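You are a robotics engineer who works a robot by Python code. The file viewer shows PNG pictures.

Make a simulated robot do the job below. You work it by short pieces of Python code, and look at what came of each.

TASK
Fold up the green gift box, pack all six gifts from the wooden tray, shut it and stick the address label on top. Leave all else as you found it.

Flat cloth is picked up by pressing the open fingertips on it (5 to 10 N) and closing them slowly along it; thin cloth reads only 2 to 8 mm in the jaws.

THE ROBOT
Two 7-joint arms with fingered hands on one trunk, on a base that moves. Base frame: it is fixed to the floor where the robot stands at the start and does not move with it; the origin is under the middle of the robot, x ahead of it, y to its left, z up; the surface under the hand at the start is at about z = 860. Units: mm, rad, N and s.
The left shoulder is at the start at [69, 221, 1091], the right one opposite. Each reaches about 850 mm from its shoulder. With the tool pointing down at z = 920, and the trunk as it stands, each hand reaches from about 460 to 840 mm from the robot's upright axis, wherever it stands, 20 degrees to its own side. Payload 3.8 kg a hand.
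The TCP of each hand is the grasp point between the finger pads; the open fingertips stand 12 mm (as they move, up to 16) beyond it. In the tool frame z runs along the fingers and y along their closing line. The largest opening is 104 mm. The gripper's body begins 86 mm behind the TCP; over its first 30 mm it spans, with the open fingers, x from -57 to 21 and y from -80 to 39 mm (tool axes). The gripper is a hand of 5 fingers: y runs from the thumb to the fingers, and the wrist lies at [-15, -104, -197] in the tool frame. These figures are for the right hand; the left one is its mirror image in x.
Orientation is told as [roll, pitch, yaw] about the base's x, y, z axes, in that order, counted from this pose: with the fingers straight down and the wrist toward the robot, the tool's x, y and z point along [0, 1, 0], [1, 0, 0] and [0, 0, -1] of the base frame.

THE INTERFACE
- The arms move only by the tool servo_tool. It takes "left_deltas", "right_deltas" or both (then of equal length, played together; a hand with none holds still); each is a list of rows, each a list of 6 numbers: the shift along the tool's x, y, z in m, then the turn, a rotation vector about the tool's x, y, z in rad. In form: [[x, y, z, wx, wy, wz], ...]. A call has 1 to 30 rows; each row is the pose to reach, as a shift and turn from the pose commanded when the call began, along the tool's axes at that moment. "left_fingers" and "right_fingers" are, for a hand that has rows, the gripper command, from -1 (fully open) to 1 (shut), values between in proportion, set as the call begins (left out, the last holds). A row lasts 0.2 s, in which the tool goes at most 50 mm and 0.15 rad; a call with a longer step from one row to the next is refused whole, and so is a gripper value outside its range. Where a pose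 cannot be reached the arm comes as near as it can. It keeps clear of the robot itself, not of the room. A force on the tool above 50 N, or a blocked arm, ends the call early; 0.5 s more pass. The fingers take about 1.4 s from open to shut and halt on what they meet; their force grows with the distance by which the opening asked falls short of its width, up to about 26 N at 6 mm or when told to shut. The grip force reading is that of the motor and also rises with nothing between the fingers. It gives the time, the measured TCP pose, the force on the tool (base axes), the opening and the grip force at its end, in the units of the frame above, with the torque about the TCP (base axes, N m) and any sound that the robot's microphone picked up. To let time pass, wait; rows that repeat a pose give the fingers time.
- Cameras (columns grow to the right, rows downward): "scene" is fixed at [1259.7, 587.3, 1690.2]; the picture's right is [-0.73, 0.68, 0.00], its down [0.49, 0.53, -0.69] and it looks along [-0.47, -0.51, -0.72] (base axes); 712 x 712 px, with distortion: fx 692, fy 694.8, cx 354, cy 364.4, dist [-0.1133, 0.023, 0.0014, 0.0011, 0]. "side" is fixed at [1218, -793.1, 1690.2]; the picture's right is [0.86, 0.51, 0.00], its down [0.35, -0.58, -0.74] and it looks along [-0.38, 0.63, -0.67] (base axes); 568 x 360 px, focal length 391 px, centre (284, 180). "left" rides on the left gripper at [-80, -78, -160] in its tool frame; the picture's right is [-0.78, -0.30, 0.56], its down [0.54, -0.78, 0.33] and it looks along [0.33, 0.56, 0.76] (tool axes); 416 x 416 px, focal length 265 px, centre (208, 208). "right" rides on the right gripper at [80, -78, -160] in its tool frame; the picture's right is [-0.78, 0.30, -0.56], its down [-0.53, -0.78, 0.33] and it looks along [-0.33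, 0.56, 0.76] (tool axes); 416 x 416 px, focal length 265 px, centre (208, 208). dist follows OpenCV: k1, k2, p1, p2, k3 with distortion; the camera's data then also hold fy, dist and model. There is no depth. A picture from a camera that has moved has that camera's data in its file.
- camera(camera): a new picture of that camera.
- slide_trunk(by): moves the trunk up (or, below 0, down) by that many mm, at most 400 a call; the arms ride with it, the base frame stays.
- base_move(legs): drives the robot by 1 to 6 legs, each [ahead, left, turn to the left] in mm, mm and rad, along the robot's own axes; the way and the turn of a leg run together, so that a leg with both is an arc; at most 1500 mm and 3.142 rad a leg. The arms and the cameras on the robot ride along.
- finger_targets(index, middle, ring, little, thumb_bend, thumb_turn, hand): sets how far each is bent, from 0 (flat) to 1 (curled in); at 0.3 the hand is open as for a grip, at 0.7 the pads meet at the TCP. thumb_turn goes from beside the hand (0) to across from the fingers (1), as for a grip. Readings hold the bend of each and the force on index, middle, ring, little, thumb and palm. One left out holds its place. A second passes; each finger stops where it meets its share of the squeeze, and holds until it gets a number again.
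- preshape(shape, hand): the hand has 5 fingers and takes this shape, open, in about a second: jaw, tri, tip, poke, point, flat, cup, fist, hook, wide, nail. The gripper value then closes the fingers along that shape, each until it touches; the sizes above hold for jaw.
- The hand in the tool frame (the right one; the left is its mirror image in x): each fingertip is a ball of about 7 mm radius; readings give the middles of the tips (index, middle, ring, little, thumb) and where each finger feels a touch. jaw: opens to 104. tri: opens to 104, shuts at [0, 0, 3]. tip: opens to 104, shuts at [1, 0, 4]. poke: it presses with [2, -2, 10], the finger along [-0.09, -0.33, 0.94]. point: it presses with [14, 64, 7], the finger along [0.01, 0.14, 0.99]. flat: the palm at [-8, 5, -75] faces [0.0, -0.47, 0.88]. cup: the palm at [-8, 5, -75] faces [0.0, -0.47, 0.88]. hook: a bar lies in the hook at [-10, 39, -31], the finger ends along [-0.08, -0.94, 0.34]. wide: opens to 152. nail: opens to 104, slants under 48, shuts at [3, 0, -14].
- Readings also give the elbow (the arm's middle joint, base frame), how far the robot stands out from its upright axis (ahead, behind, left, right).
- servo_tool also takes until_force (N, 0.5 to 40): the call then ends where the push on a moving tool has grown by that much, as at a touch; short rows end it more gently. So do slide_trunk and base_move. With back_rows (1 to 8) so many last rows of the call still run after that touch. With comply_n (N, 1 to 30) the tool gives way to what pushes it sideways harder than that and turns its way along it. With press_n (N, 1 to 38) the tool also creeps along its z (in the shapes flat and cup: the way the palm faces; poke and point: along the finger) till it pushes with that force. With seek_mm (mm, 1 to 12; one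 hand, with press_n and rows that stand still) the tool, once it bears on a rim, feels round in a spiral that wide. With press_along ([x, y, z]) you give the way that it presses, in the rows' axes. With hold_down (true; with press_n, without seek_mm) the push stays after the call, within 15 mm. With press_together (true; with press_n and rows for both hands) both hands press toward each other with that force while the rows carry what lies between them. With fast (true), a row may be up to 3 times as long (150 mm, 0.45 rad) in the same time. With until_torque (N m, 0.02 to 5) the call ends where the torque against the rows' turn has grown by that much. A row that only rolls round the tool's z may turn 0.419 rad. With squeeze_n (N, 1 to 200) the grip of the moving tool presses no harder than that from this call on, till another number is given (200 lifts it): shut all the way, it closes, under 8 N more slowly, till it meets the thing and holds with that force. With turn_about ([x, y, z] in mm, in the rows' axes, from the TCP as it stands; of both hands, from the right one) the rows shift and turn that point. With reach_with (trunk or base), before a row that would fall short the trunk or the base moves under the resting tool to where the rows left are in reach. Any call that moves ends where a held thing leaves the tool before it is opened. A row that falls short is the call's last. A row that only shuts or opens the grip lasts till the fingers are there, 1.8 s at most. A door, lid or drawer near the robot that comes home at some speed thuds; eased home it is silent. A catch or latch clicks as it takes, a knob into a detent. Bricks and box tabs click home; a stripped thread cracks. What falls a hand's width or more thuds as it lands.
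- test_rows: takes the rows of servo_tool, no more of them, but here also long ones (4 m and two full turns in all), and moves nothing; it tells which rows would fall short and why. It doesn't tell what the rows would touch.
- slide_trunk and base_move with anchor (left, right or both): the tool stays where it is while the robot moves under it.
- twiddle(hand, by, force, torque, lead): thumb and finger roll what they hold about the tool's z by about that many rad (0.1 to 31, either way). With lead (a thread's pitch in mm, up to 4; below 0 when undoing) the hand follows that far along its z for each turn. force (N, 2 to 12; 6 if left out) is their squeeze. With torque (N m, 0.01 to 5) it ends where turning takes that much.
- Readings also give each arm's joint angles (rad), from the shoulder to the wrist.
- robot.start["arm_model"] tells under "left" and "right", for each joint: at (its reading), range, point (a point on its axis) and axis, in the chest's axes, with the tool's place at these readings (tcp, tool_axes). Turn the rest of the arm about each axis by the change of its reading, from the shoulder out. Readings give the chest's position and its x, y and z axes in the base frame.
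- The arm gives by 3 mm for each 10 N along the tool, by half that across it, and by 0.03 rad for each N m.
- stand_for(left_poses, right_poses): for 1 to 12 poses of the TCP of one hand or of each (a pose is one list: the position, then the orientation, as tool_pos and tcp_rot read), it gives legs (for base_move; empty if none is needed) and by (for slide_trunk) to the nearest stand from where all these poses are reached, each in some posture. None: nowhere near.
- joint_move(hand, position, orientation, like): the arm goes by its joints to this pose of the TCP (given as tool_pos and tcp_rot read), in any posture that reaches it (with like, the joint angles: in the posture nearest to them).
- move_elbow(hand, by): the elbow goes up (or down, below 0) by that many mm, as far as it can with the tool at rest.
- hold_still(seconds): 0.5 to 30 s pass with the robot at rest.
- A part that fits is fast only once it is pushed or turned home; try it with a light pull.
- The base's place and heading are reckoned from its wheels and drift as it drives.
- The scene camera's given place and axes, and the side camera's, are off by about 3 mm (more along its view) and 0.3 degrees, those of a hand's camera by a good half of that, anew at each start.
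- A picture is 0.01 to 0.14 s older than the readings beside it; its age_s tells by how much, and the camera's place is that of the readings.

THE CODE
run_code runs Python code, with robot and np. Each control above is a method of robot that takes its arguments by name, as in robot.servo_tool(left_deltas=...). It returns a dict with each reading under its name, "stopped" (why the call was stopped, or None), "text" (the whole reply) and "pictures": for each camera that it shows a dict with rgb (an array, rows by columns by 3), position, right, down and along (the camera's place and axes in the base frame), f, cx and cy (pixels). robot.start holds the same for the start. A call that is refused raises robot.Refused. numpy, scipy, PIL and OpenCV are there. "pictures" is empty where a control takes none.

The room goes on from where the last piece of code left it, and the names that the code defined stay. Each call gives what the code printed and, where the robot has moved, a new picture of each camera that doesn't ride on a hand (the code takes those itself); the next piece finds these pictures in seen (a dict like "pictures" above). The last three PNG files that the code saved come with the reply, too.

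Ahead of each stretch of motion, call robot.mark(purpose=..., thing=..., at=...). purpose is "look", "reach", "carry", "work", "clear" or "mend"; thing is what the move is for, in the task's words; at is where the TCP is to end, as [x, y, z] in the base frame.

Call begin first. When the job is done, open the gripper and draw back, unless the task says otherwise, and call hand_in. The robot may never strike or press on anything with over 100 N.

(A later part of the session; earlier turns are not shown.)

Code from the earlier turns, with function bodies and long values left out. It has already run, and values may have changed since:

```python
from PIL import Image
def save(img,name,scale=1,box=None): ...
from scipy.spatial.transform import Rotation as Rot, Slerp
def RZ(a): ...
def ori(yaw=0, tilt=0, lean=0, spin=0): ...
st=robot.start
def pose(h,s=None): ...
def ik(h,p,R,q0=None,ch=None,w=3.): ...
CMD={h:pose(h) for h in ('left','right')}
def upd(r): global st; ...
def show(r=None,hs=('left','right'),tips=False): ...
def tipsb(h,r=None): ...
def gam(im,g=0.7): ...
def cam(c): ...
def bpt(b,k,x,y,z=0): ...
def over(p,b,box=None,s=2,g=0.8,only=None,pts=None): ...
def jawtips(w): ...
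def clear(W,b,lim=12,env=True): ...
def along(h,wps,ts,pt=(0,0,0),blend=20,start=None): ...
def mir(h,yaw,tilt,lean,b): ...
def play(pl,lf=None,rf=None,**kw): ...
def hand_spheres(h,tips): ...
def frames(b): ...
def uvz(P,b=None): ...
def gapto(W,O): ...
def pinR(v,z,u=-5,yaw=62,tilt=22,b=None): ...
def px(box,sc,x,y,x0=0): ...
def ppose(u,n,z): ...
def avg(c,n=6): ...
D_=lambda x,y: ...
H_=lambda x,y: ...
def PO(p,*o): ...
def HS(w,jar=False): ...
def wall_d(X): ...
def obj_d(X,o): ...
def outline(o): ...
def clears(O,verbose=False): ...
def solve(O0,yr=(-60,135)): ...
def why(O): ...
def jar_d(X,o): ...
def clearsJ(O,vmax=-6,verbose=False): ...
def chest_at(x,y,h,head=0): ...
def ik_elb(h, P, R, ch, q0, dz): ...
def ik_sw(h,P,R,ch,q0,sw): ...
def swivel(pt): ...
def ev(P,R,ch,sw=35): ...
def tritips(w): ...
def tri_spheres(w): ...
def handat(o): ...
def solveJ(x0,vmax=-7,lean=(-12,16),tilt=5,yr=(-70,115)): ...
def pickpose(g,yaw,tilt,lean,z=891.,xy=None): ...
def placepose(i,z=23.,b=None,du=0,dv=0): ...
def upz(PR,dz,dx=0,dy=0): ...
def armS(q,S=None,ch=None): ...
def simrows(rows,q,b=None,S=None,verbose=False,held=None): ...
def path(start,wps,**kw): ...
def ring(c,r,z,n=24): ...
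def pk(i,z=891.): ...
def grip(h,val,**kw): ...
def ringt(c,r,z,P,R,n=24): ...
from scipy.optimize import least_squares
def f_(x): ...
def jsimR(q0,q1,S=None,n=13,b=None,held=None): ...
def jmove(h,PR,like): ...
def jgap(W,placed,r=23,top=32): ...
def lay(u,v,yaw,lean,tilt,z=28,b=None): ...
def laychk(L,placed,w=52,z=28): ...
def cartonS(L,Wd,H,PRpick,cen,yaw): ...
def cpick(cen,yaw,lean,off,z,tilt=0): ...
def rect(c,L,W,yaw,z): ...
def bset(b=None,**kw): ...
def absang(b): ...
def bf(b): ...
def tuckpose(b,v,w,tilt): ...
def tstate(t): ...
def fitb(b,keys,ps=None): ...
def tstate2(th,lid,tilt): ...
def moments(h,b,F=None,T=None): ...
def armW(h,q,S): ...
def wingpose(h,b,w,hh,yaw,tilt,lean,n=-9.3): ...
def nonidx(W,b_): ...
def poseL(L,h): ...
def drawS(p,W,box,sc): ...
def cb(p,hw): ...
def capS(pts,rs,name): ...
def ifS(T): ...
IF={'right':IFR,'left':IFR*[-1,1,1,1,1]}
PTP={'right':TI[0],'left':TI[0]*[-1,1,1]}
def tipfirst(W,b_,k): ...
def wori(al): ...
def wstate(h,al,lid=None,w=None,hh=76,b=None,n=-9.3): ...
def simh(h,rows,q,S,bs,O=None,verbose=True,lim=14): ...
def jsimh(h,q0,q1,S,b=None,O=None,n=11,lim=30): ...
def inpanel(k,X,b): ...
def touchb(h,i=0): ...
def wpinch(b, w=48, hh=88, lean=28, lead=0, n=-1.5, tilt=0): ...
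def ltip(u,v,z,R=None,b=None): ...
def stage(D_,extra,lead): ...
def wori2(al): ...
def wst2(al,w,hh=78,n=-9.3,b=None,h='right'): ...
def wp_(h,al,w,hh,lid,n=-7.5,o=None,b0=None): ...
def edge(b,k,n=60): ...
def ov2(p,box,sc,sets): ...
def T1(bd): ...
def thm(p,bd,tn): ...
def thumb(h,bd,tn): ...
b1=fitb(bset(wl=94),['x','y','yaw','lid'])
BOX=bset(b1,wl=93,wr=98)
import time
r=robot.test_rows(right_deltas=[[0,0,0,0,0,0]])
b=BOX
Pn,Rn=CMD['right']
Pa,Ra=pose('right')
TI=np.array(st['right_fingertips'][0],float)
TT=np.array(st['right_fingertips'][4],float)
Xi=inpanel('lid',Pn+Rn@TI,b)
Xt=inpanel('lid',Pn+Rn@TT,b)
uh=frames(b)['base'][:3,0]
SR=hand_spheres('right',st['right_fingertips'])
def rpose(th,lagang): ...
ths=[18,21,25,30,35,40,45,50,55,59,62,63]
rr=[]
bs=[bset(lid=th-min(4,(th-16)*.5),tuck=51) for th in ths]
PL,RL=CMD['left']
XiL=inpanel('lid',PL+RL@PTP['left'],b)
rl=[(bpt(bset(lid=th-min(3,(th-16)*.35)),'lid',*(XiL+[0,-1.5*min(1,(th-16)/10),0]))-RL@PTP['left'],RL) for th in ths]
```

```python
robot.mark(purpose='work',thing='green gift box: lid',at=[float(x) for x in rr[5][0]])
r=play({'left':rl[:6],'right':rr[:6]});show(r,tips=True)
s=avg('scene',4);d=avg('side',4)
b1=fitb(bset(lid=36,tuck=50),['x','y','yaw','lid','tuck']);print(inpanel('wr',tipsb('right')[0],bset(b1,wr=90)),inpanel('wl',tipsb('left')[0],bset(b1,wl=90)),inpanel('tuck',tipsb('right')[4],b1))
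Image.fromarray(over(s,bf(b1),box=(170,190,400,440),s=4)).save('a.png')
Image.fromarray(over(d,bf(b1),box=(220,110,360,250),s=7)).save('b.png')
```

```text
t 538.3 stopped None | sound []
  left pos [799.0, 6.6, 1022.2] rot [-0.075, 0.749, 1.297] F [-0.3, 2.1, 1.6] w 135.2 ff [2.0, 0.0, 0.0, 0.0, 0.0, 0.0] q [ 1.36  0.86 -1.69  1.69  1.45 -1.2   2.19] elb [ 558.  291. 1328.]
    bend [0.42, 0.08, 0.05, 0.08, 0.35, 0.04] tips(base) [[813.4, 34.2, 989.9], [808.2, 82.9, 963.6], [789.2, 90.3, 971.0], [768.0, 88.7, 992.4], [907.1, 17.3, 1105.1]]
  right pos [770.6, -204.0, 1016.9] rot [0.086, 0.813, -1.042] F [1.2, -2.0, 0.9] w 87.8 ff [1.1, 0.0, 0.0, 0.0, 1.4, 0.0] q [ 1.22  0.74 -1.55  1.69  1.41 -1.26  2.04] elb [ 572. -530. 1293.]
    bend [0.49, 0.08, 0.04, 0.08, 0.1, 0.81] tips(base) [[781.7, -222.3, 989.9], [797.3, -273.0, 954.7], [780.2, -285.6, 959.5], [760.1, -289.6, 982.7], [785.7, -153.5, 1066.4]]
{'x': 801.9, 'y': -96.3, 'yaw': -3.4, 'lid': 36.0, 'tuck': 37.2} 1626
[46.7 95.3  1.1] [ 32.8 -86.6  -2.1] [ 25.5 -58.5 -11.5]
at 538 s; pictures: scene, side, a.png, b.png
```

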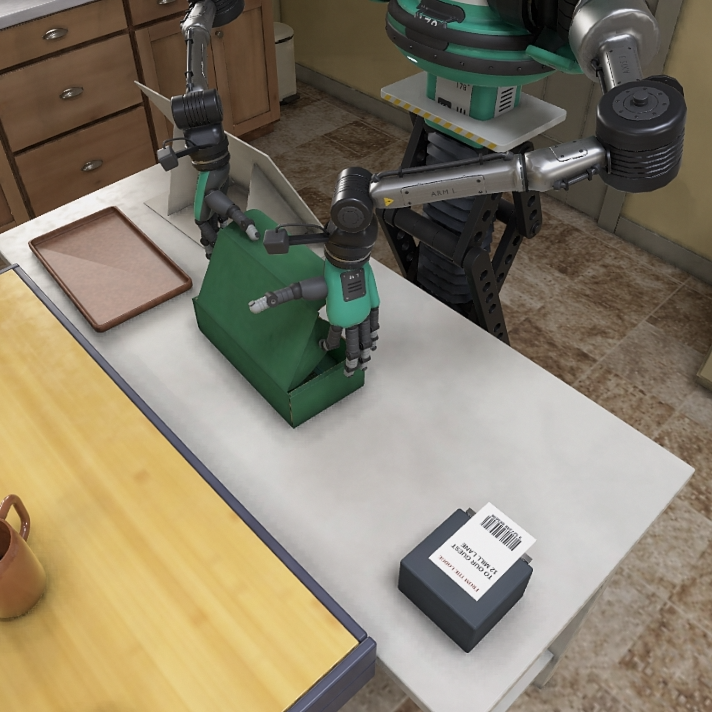

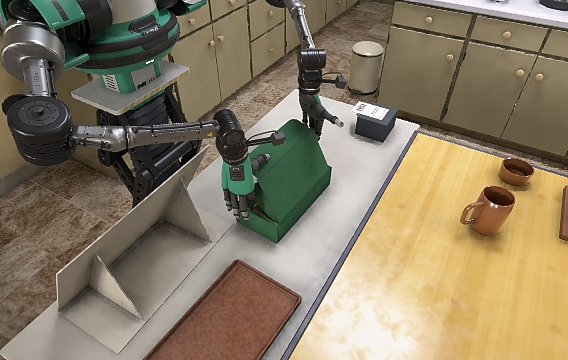

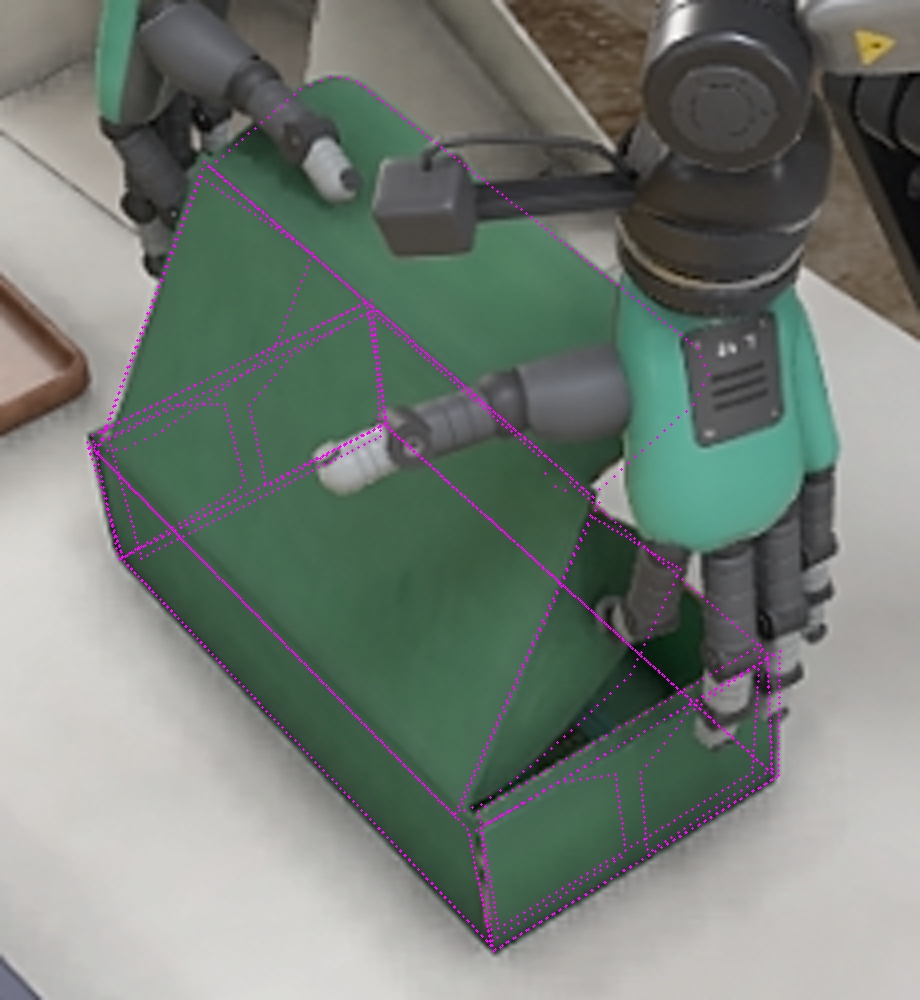

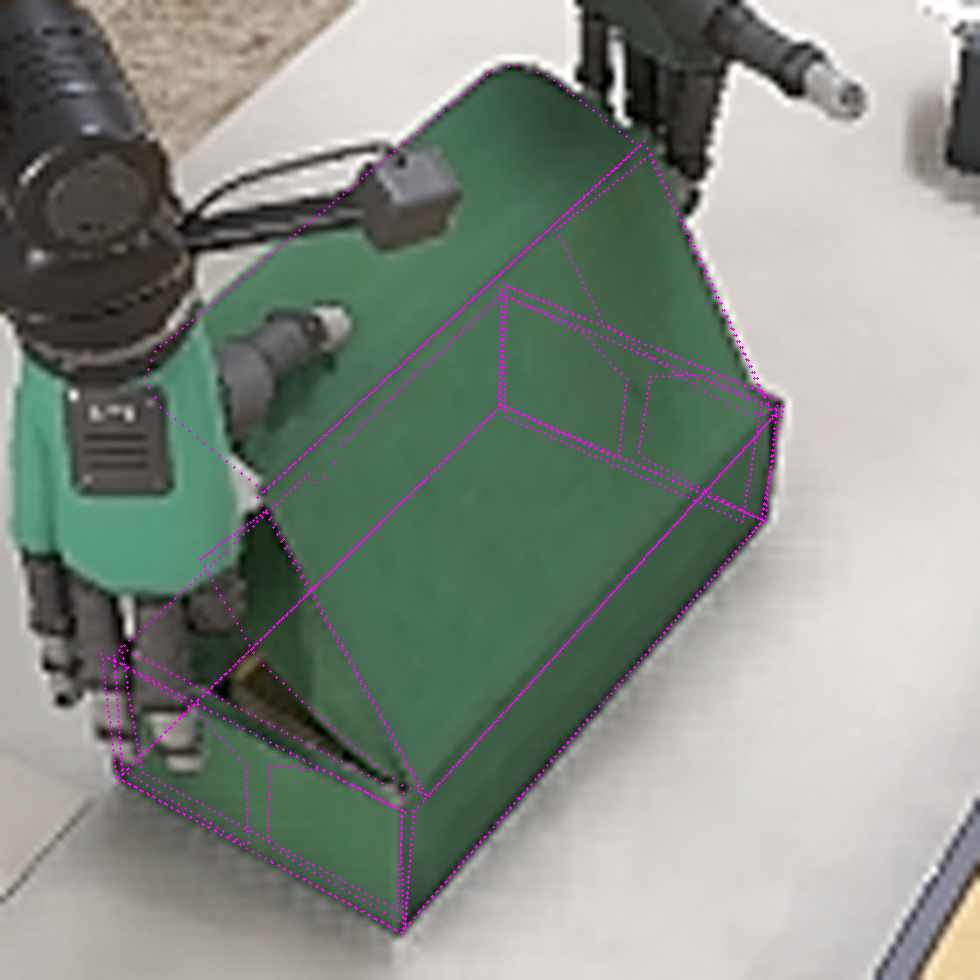

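```python
BOX=bset(b1,wl=96,wr=98)
print(st['right_touch'],st['right_fingertips'][4])
robot.mark(purpose='work',thing='green gift box: lid',at=[float(x) for x in rr[10][0]])
r=play({'left':rl[6:11],'right':rr[6:11]});show(r,tips=True);print(st['right_touch'],st['right_fingertips'][4])
s=avg('scene',4);d=avg('side',4)
b1=fitb(bset(lid=56,tuck=40),['x','y','yaw','lid','tuck']);print(inpanel('wr',tipsb('right')[0],bset(b1,wr=90)),inpanel('wl',tipsb('left')[0],bset(b1,wl=90)),inpanel('tuck',tipsb('right')[4],b1),uvz(tipsb('right'),b1))
Image.fromarray(over(s,bf(b1),box=(170,190,400,440),s=4)).save('a.png')
Image.fromarray(over(d,bf(b1),box=(220,110,360,250),s=7)).save('b.png')
save(gam(cam('right')['rgb'],.75),'c.png',2)
```

```text
[[2.8, 31.1, 5.8], None, None, None, [35.5, -55.7, -0.3]] [39.0, -60.7, -4.6]
t 539.8 stopped None | sound []
  left pos [782.5, 7.7, 990.4] rot [-0.075, 0.751, 1.3] F [-0.8, 2.9, -0.5] w 135.3 ff [2.1, 0.0, 0.1, 0.1, 0.0, 0.0] q [ 1.35  0.87 -1.77  1.72  1.42 -1.12  2.22] elb [ 552.  294. 1321.]
    bend [0.42, 0.08, 0.05, 0.08, 0.35, 0.04] tips(base) [[796.8, 35.3, 958.0], [791.4, 83.9, 931.6], [772.4, 91.2, 939.1], [751.3, 89.6, 960.5], [890.6, 18.9, 1073.2]]
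  right pos [748.2, -205.5, 975.0] rot [0.066, 0.733, -0.737] F [0.1, -2.0, 3.3] w 89.1 ff [1.4, 0.0, 0.0, 0.0, 1.9, 0.1] q [ 1.22  0.68 -1.64  1.65  1.34 -1.24  1.78] elb [ 582. -517. 1284.]
    bend [0.48, 0.08, 0.04, 0.08, 0.09, 0.82] tips(base) [[765.8, -222.2, 949.9], [798.2, -266.4, 919.0], [785.6, -283.5, 924.2], [766.6, -292.1, 947.1], [742.8, -150.8, 1021.9]]
[[3.3, 32.6, 5.1], None, None, None, [38.3, -56.4, -0.4]] [37.3, -61.7, -5.1]
{'x': 801.9, 'y': -96.1, 'yaw': -3.5, 'lid': 58.0, 'tuck': 36.4} 1285
[49.2 95.   0.1] [ 33.6 -87.5  -1.9] [ 25.4 -58.6 -10.1] [[ -31.3 -128.4   86.9]
 [   3.7 -170.6   56. ]
 [  -7.8 -188.4   61.2]
 [ -26.2 -198.1   84.1]
 [ -58.7  -58.6  158.9]]
at 540 s; pictures: scene, side, a.png, b.png, c.png
```

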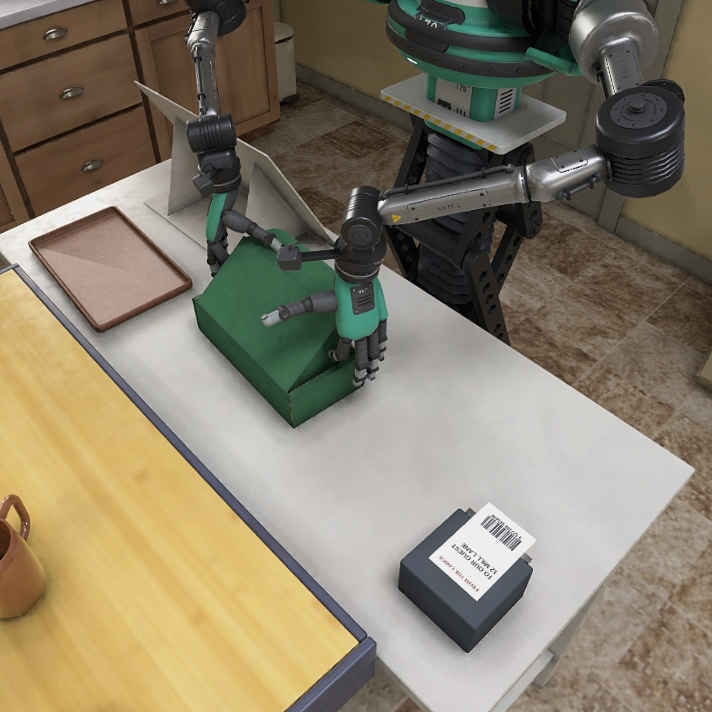

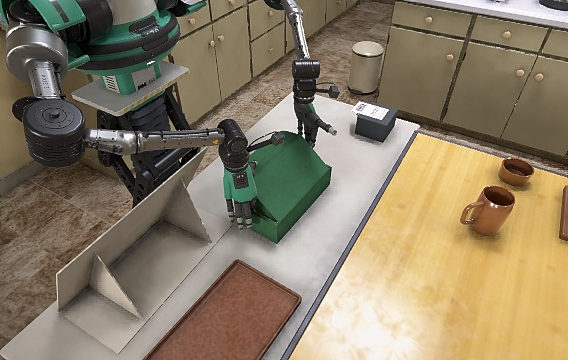

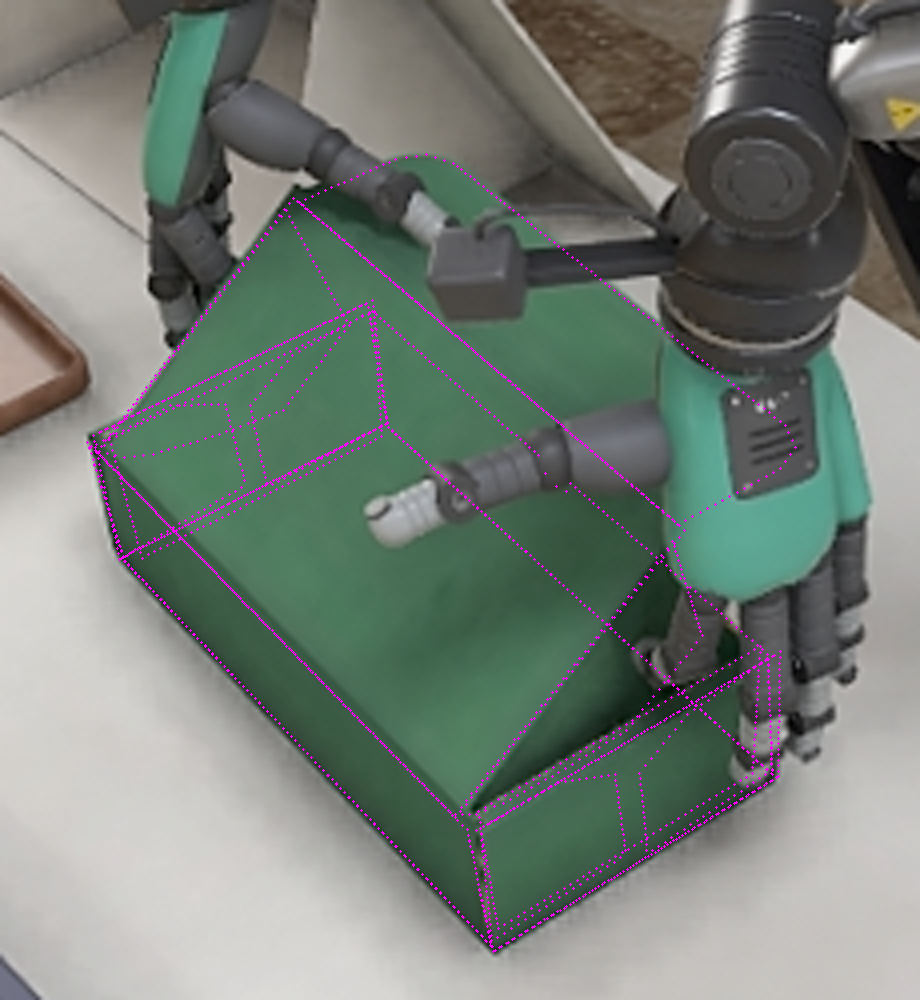

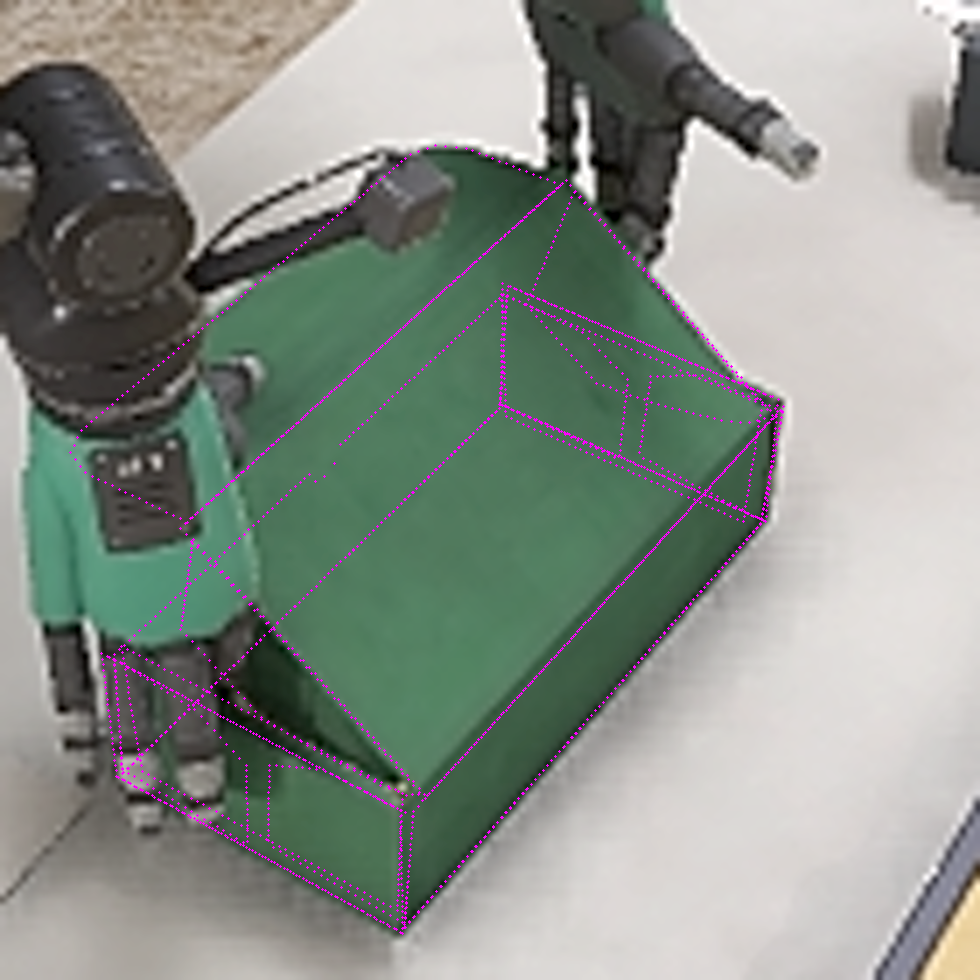

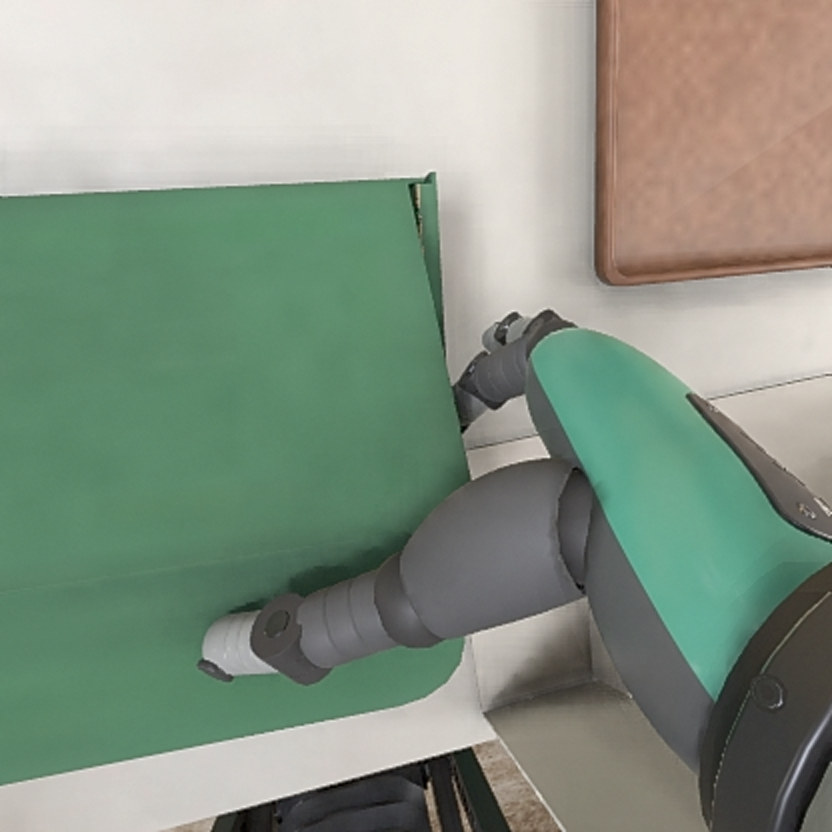

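```python
b2=fitb(bset(b1),['x','y','yaw','lid','tuck','b']);BOX=bset(b2,wl=90,wr=92);b=BOX
def tk(b,phi,tau): return bset(b,lid=180-b['b']-phi,tuck=tau)
VL=40
def jawpose(b,w=42,hh=65,v=VL,nt=-8,nf=-8):
    T=bpt(b,'tuck',w,v,nt);Fp=bpt(b,'lid',hh,v,nf);a=Fp-T;D_=np.linalg.norm(a);op=D_-15
    tl=np.degrees(np.arcsin(a[2]/D_))+np.degrees(1.6/D_);R=ori(b['yaw'],tl,0)
    return (T-R@np.array([0,-8-op/2,2.3]),R),op,tl
phi0=180-b['b']-b['lid'];print('phi',phi0)
OR_=armW('right',np.array(st['right_joint angles']),hand_spheres('right',st['right_fingertips']))[0]
q=np.array([1.3,.6,-2,1.9,.3,-1.3,1.9])
for ph,ta in((phi0,b['tuck']),(35,50),(34.5,65),(33.5,85),(32,103),(27,103),(23,103)):
    bb=tk(b,ph,ta);PR,op,tl=jawpose(bb);print(ph,ta,'op %.0f tilt %.0f'%(op,tl),'edge',uvz(bpt(bb,'tuck',65,0,0))[0],end='')
    q=simh('left',[PR],q,hand_spheres('left',jawtips(op)),bb,OR_)
print(uvz(bpt(b,'front',70.5,-30,1)))
```

```text
{'x': 802.1, 'y': -96.4, 'yaw': -3.4, 'lid': 52.8, 'tuck': 42.0, 'b': 89.8} 1196
phi 37.400000000000006
37.400000000000006 42.0 op 94 tilt -20 edge [-100.7    0.   146.6]   [ 781.  -55. 1002.] e 0.0 m 0.75 [ 1.37  0.63 -1.74  1.73  1.08 -1.19  1.17] rch 448 easel 126 gap 53 thumb-tuck:-3 mid-lid:-2 idx-lid:-1 ring-lid:3
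35 50 op 92 tilt -15 edge [-102.     0.   130.5]   [778. -55. 995.] e 0.0 m 0.67 [ 1.35  0.66 -1.77  1.81  0.93 -1.16  1.27] rch 430 easel 114 gap 69 thumb-tuck:-3 mid-lid:-2 idx-lid:-1 ring-lid:3
34.5 65 op 87 tilt -9 edge [-95.9   0.  113.3]   [779. -55. 989.] e 0.0 m 0.61 [ 1.32  0.69 -1.79  1.88  0.76 -1.14  1.38] rch 415 easel 104 gap 76 mid-lid:-2 thumb-tuck:-2 idx-lid:-1 ring-lid:3
33.5 85 op 79 tilt -1 edge [-81.6   0.   93.5]   [781. -55. 981.] e 0.0 m 0.55 [ 1.27  0.71 -1.82  1.94  0.51 -1.13  1.51] rch 401 easel 95 gap 75 mid-lid:-2 thumb-tuck:-2 idx-lid:-1 ring-lid:3
32 103 op 69 tilt 6 edge [-64.2   0.   80. ]   [785. -55. 974.] e 0.0 m 0.52 [ 1.22  0.72 -1.84  1.96  0.29 -1.14  1.62] rch 395 easel 92 gap 73 mid-lid:-2 thumb-tuck:-2 idx-lid:-1 ring-lid:2 thumb-lid:9
27 103 op 69 tilt 11 edge [-64.5   0.   68.3]   [782. -55. 966.] e 0.0 m 0.51 [ 1.17  0.72 -1.87  1.98  0.12 -1.16  1.71] rch 391 easel 93 gap 72 mid-lid:-2 thumb-tuck:-2 idx-lid:-1 ring-lid:2 thumb-lid:9
23 103 op 69 tilt 15 edge [-64.   0.  59.]   [780. -55. 960.] e 0.0 m 0.51 [ 1.13  0.72 -1.89  1.98 -0.01 -1.18  1.77] rch 391 easel 94 gap 72 mid-lid:-2 thumb-tuck:-2 idx-lid:-1 ring-lid:2 thumb-front:5 thumb-lid:9
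[[-65.4  30.   70.4]]
at 540 s; pictures: none, as the robot has not moved
```

```python
PR0,op0,tl0=jawpose(b,nt=-9,nf=-9)
L0=CMD['left'];vh=frames(b)['base'][:3,1]
wpL=[(L0[0]+vh*16+[0,0,14],L0[1]),(L0[0]+vh*12+[0,0,62],mir('left',-58,-36,3,b)),(PR0[0]+vh*22+[0,0,52],mir('left',-18,-24,0,b)),upz(PR0,24),upz(PR0,3)]
rl=path(L0,wpL,v=22,w=.1,blend=20);print(len(rl))
def Ltips(f,tn):
    T=np.array(st['left_fingertips'],float)*[-1,1,1];J=jawtips(op0);T=T*(1-f)+J*f;T[4]=thumb('right',.32,tn);return hand_spheres('left',T)
q=np.array(st['left_joint angles'])
for i,PR in enumerate(rl):
    q=ik('left',*PR,q)[0];t=(i+1)*.2;f=min(1,t/1.0);o=[]
    for tn in sorted({round(min(1,t*k),2) for k in(.25,.45,.8)}):
        W=armW('left',q,Ltips(f,tn))[0];o.append((tn,round(gapto(W,OR_)),clear(W,b,12)))
    print(i,PR[0].round(),q.round(2),o)
```

```text
18
0 [784.  15. 995.] [ 1.36  0.88 -1.76  1.72  1.43 -1.14  2.21] [(0.05, 197, 'idx-wl:1'), (0.09, 194, 'idx-wl:1'), (0.16, 188, 'idx-wl:1')]
1 [ 784.   23. 1010.] [ 1.39  0.9  -1.76  1.73  1.44 -1.17  2.14] [(0.1, 191, 'idx-wl:11'), (0.18, 184, 'idx-wl:11'), (0.32, 171, 'idx-wl:11')]
2 [ 784.   22. 1021.] [ 1.42  0.9  -1.75  1.74  1.44 -1.21  2.07] [(0.15, 172, 'idx-wl:11'), (0.27, 160, 'idx-wl:11'), (0.48, 150, 'idx-wl:11')]
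3 [ 784.   21. 1032.] [ 1.44  0.88 -1.75  1.74  1.44 -1.24  1.99] [(0.2, 152, 'idx-wl:11 idx-lid:12'), (0.36, 141, 'idx-wl:11 idx-lid:12'), (0.64, 129, 'idx-wl:11 idx-lid:12')]
4 [ 784.   20. 1044.] [ 1.47  0.87 -1.75  1.75  1.44 -1.28  1.91] [(0.25, 135, ''), (0.45, 128, ''), (0.8, 121, '')]
5 [ 784.   16. 1051.] [ 1.49  0.86 -1.75  1.75  1.43 -1.3   1.84] [(0.3, 119, ''), (0.54, 122, ''), (0.96, 126, '')]
6 [ 784.   10. 1052.] [ 1.5   0.83 -1.76  1.75  1.41 -1.3   1.78] [(0.35, 105, ''), (0.63, 113, ''), (1, 125, '')]
7 [ 784.    3. 1052.] [ 1.51  0.8  -1.77  1.76  1.38 -1.3   1.72] [(0.4, 96, ''), (0.72, 103, ''), (1, 121, '')]
8 [ 783.   -4. 1053.] [ 1.52  0.78 -1.77  1.76  1.36 -1.3   1.66] [(0.45, 92, ''), (0.81, 100, ''), (1, 109, '')]
9 [ 783.  -11. 1053.] [ 1.53  0.75 -1.78  1.76  1.34 -1.3   1.6 ] [(0.5, 92, ''), (0.9, 95, ''), (1, 95, '')]
10 [ 783.  -19. 1054.] [ 1.53  0.73 -1.79  1.76  1.32 -1.3   1.54] [(0.55, 82, ''), (0.99, 83, ''), (1, 83, '')]
11 [ 783.  -26. 1055.] [ 1.54  0.7  -1.8   1.77  1.29 -1.29  1.48] [(0.6, 73, ''), (1, 73, '')]
12 [ 783.  -33. 1054.] [ 1.55  0.68 -1.81  1.77  1.27 -1.28  1.42] [(0.65, 65, ''), (1, 65, '')]
13 [ 783.  -39. 1047.] [ 1.54  0.66 -1.82  1.77  1.24 -1.25  1.35] [(0.7, 60, ''), (1, 60, '')]
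14 [ 782.  -46. 1038.] [ 1.53  0.65 -1.83  1.77  1.21 -1.21  1.29] [(0.75, 57, ''), (1, 57, '')]
15 [ 782.  -53. 1028.] [ 1.51  0.63 -1.85  1.76  1.18 -1.16  1.22] [(0.8, 56, ''), (1, 56, '')]
16 [ 782.  -55. 1013.] [ 1.49  0.62 -1.86  1.75  1.16 -1.13  1.21] [(0.85, 54, 'idx-lid:7 mid-lid:7 ring-lid:11 thumb-tuck:11'), (1, 54, 'idx-lid:7 mid-lid:7 thumb-tuck:9 ring-lid:11')]
17 [ 782.  -55. 1006.] [ 1.48  0.61 -1.87  1.74  1.15 -1.12  1.21] [(0.9, 53, 'idx-lid:2 mid-lid:2 thumb-tuck:4 ring-lid:6'), (1, 53, 'idx-lid:2 mid-lid:2 thumb-tuck:3 ring-lid:6')]
at 540 s; pictures: none, as the robot has not moved
```

```python
def gval(op): return float(np.clip(1-2*(op-1.5)/104,-1,1))
robot.mark(purpose='reach',thing='green gift box: tuck flap',at=[float(x) for x in rl[-1][0]])
r=play({'left':rl},lf=gval(op0));show(r,tips=True);print(st['left_fingertips'])
s=avg('scene',4);d=avg('side',4)
b1=fitb(BOX,['x','y','yaw','lid','tuck','b']);print(inpanel('tuck',tipsb('left')[4],b1),[inpanel('lid',t,b1) for t in tipsb('left')[:3]],inpanel('tuck',tipsb('right')[4],b1))
Image.fromarray(over(s,bf(b1),box=(170,190,400,440),s=4)).save('a.png')
Image.fromarray(over(d,bf(b1),box=(220,110,360,250),s=7)).save('b.png')
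pL=cam('left');Image.fromarray(over(pL,b1,s=2.3,only=['lid','tuck','front'])).save('c.png')
```

```text
t 543.9 stopped None | sound []
  left pos [781.6, -54.7, 1007.1] rot [0.0, 0.354, -0.063] F [0.2, 0.2, 0.3] w 93.2 ff [0.0, 0.0, 0.0, 0.0, 0.2, 0.1] q [ 1.48  0.62 -1.86  1.75  1.14 -1.13  1.21] elb [ 604.  235. 1335.]
    bend [0.34, 0.34, 0.34, 0.38, 0.34, 0.98] tips(base) [[828.8, -62.8, 984.4], [831.8, -47.2, 984.9], [833.6, -31.0, 988.4], [835.9, -16.2, 1003.9], [728.6, -51.3, 1023.2]]
  right pos [749.0, -205.2, 976.1] rot [0.068, 0.732, -0.74] F [-0.3, -1.0, 1.7] w 89.6 ff [1.1, 0.0, 0.0, 0.0, 1.7, 0.0] q [ 1.22  0.68 -1.64  1.66  1.34 -1.25  1.78] elb [ 580. -519. 1283.]
    bend [0.48, 0.08, 0.04, 0.08, 0.09, 0.82] tips(base) [[766.5, -221.9, 951.0], [798.8, -266.3, 920.2], [786.2, -283.3, 925.4], [767.1, -291.8, 948.2], [743.8, -150.4, 1023.3]]
[[-5.1, 52.5, 4.8], [10.6, 54.2, 3.6], [26.9, 53.8, 0.1], [41.8, 49.7, -15.0], [0.1, -55.4, 3.3]]
{'x': 802.3, 'y': -96.2, 'yaw': -3.6, 'lid': 48.8, 'tuck': 46.5, 'b': 91.7} 999
[ 43.2  39.8 -10. ] [array([67.6, 34.6, -9.6]), array([ 66.4,  50.3, -11.3]), array([ 67.9,  66.6, -14.5])] [ 22.  -58.1  -7.5]
at 544 s; pictures: scene, side, a.png, b.png, c.png
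```

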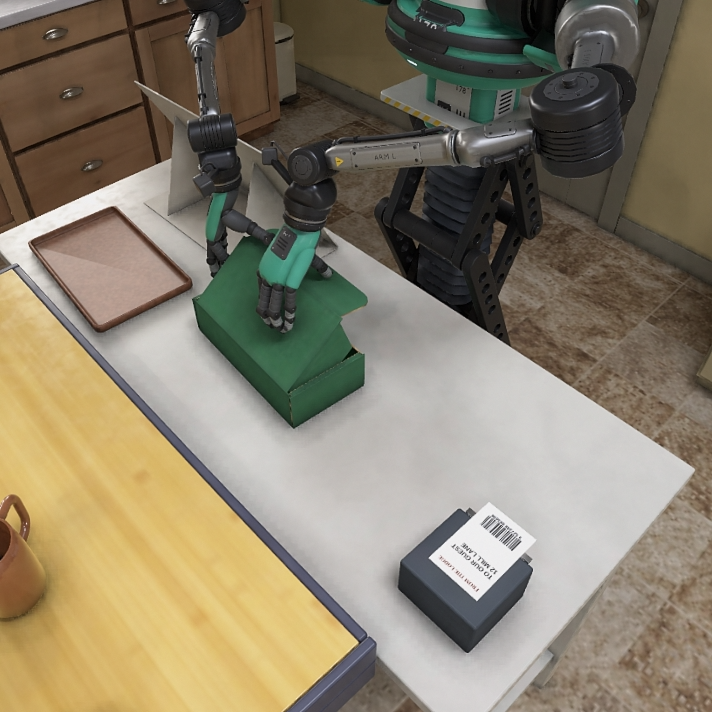

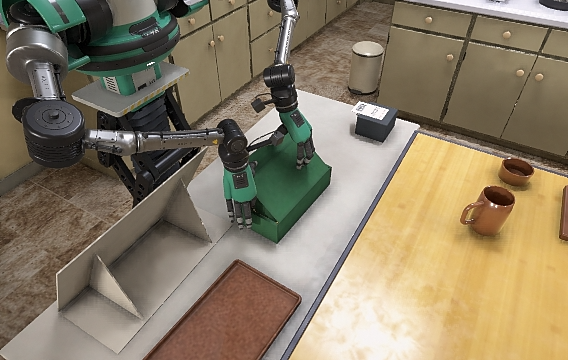

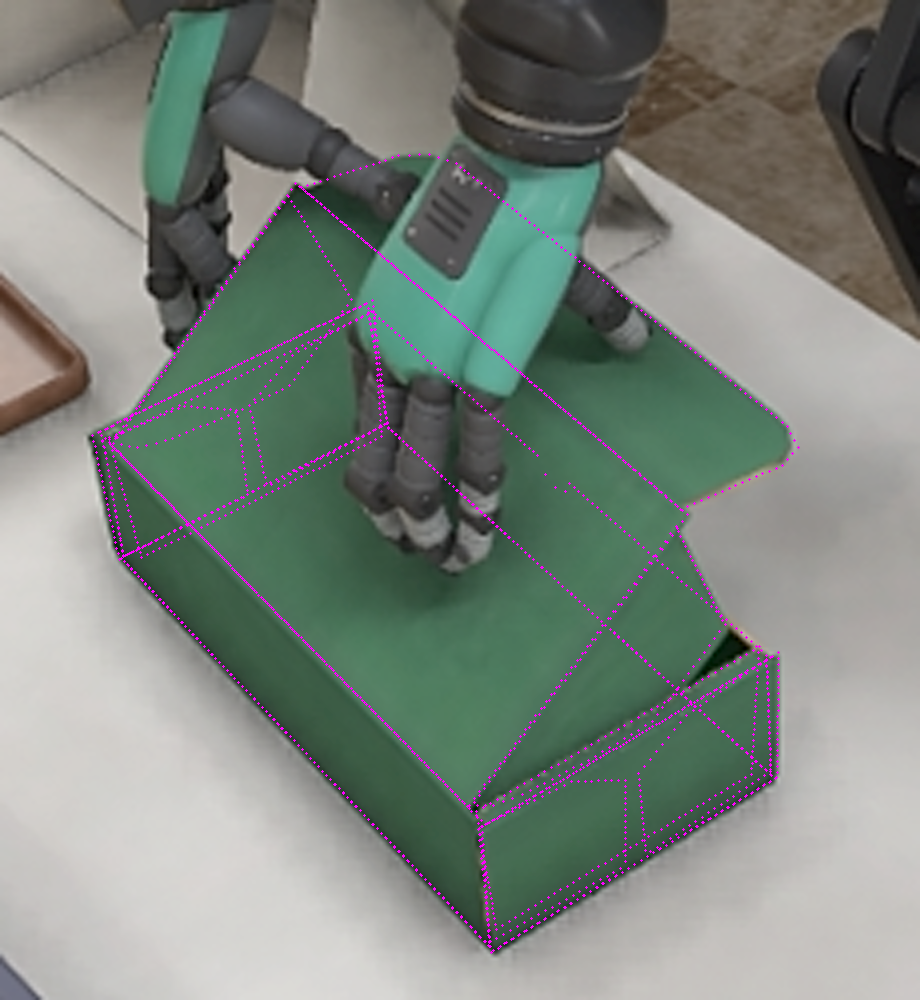

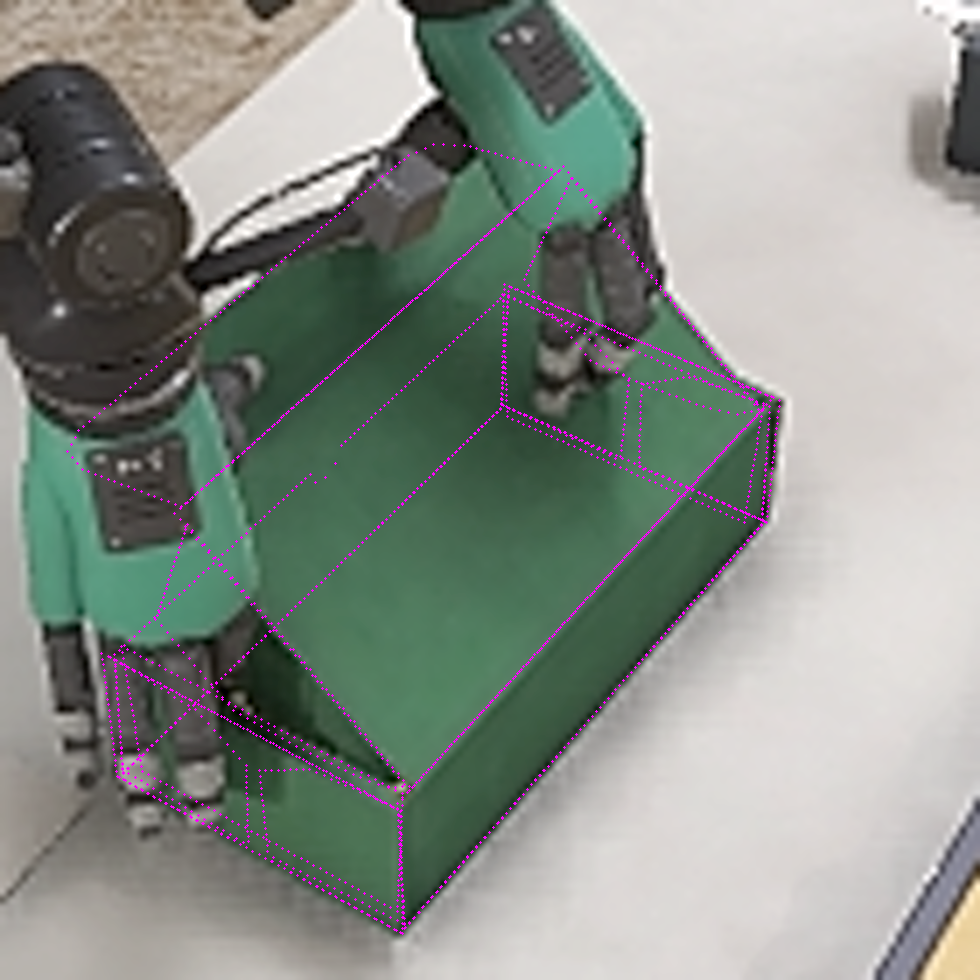

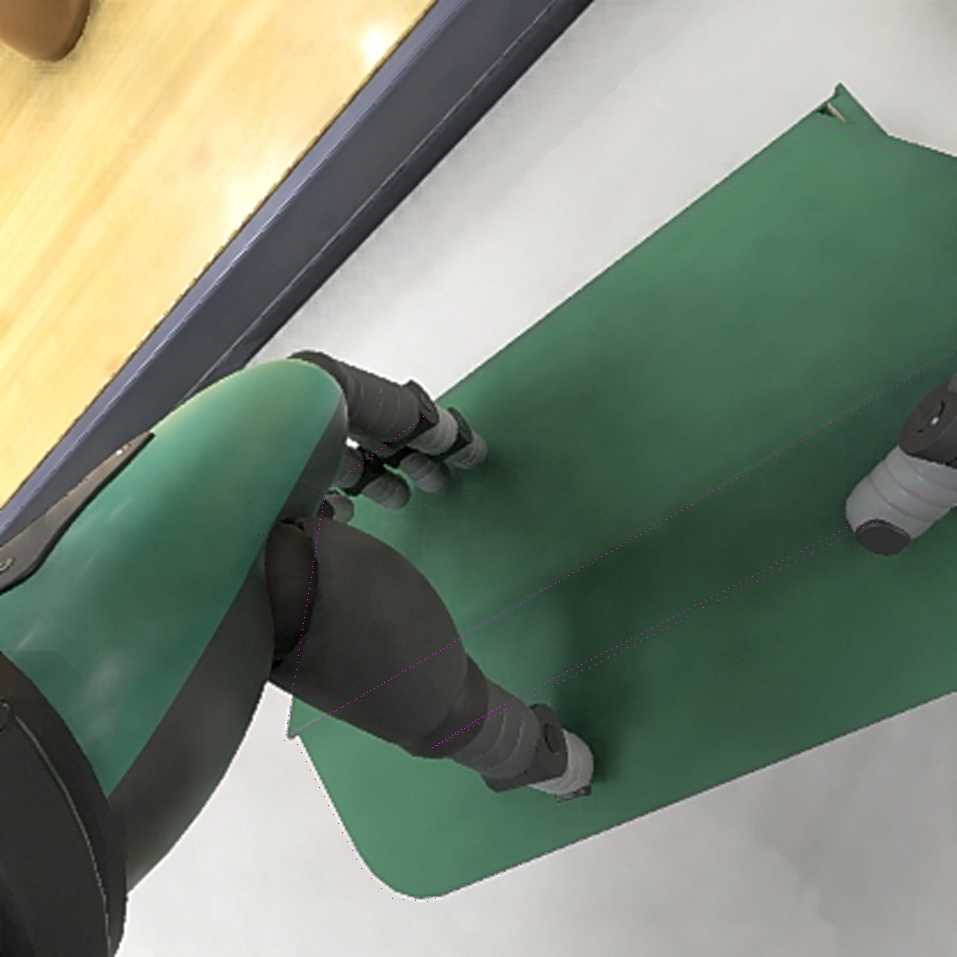

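```python
BOX=bset(b1);b=BOX
def jawp(b,w,op=None,hh=66,v=VL,nt=-7.5,nf=-8.3):
    T=bpt(b,'tuck',w,v,nt)
    if op is not None:
        hs=np.linspace(20,125,421);hh=hs[np.argmin([abs(np.linalg.norm(bpt(b,'lid',x,v,nf)-T)-(op+14.8)) for x in hs])]
    a=bpt(b,'lid',hh,v,nf)-T;D_=np.linalg.norm(a);op=D_-14.8
    tl=np.degrees(np.arcsin(a[2]/D_))+np.degrees(1.5/D_);R=ori(b['yaw'],tl,0)
    return (T-R@np.array([0,-8.8-op/2,3.3]),R),op,tl,hh
sts=[(39.5,47,42),(38.5,52,42),(37.5,58,41.5),(36.5,64,41),(36,70,41)]
op1=jawp(tk(b,36,70),41)[1];print(op1)
rl=[]
for ph,ta,w in sts:
    PR,op,tl,hh=jawp(tk(b,ph,ta),w,op1);rl.append(PR);print(ph,ta,PR[0].round(1),round(tl,1),hh)
R0c=CMD['right'];vh=frames(b)['base'][:3,1]
wpR=[(R0c[0]-vh*14+[2,0,10],R0c[1]),(R0c[0]-vh*42+[40,0,45],R0c[1])]
rr=along('right',wpR,[0,.06,.3,.7,1],blend=10)
SR=hand_spheres('right',st['right_fingertips'])
q=simh('right',rr,np.array(st['right_joint angles']),SR,[tk(b,p_,t_) for p_,t_,_ in sts])
robot.mark(purpose='work',thing='green gift box: tuck flap',at=[float(x) for x in rl[-1][0]])
r=play({'left':rl,'right':rr},lf=gval(op1+.8));show(r,tips=True);print(st['left_touch'])
s=avg('scene',4);d=avg('side',4)
b1=fitb(tk(b,36,68),['x','y','yaw','lid','tuck','b']);print('phi',180-b1['b']-b1['lid'],inpanel('tuck',tipsb('left')[4],b1),[inpanel('lid',t,b1) for t in tipsb('left')[:3]])
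Image.fromarray(over(s,bf(b1),box=(170,190,400,440),s=4)).save('a.png')
Image.fromarray(over(d,bf(b1),box=(220,110,360,250),s=7)).save('b.png')
pL=cam('left');Image.fromarray(over(pL,b1,s=2.3,only=['lid','tuck','front'])).save('c.png')
```

```text
83.76755572288435
39.5 47 [ 779.2  -54.3 1007.5] -18.5 74.5
38.5 52 [ 778.3  -54.2 1003.7] -15.7 73.25
37.5 58 [778.4 -54.2 999.2] -13.0 71.0
36.5 64 [778.9 -54.3 994.8] -10.5 68.5
36 70 [780.1 -54.3 991.3] -8.4 66.0
   [ 747. -205.  975.] e 0.0 m 0.73 [ 1.22  0.68 -1.64  1.66  1.34 -1.25  1.78] rch 464 easel 52  idx-wr:-6 thumb-tuck:-3 idx-sr:7 idx-ir:9 thumb-lid:9 idx-lid:10 idx-or:13
   [ 748. -209.  978.] e 0.0 m 0.73 [ 1.22  0.69 -1.63  1.66  1.35 -1.25  1.77] rch 462 easel 52  idx-wr:-4 thumb-tuck:3 idx-sr:9 thumb-lid:11 idx-ir:12 idx-lid:13 idx-or:14
   [ 752. -222.  989.] e 0.0 m 0.71 [ 1.24  0.73 -1.62  1.67  1.37 -1.27  1.74] rch 460 easel 58  idx-wr:8
   [ 771. -236. 1007.] e 0.0 m 0.68 [ 1.27  0.74 -1.6   1.63  1.42 -1.3   1.68] rch 469 easel 80  
   [ 785. -247. 1020.] e 0.0 m 0.65 [ 1.29  0.74 -1.58  1.59  1.45 -1.32  1.63] rch 477 easel 96  
t 545.0 stopped stopped in row 4 (right hand): the held thing left the tool; the commanded pose is now the measured one | sound []
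  left pos [778.6, -53.8, 1003.4] rot [-0.002, 0.254, -0.066] F [0.2, 0.3, 2.4] w 73.1 ff [1.3, 0.0, 0.0, 0.0, 2.9, 0.0] q [ 1.46  0.66 -1.87  1.84  0.98 -1.11  1.32] elb [ 593.  245. 1334.]
    bend [0.42, 0.41, 0.43, 0.43, 0.43, 0.99] tips(base) [[818.6, -62.7, 987.3], [821.8, -45.6, 987.8], [822.2, -30.2, 992.2], [827.9, -15.1, 1004.3], [743.4, -51.7, 1008.3]]
  right pos [750.6, -215.9, 981.9] rot [0.061, 0.73, -0.738] F [0.0, 0.8, 0.7] w 89.0 ff [0.6, 0.0, 0.1, 0.1, 0.0, 0.0] q [ 1.22  0.71 -1.62  1.67  1.35 -1.26  1.76] elb [ 577. -522. 1284.]
    bend [0.49, 0.08, 0.04, 0.08, 0.33, 0.77] tips(base) [[768.2, -232.7, 956.9], [800.7, -277.0, 926.2], [788.2, -294.0, 931.5], [769.2, -302.5, 954.5], [749.4, -159.2, 1028.5]]
[[-6.7, 39.7, 10.2], None, None, None, [-0.1, -32.7, 7.3]]
{'x': 802.8, 'y': -96.4, 'yaw': -3.9, 'lid': 43.4, 'tuck': 59.4, 'b': 95.1} 1074
phi 41.50000000000001 [31.6 40.2  4. ] [array([75. , 34.3, -5.2]), array([73.8, 51.5, -6.9]), array([77.2, 66.9, -9.8])]
at 546 s; pictures: scene, side, a.png, b.png, c.png
```

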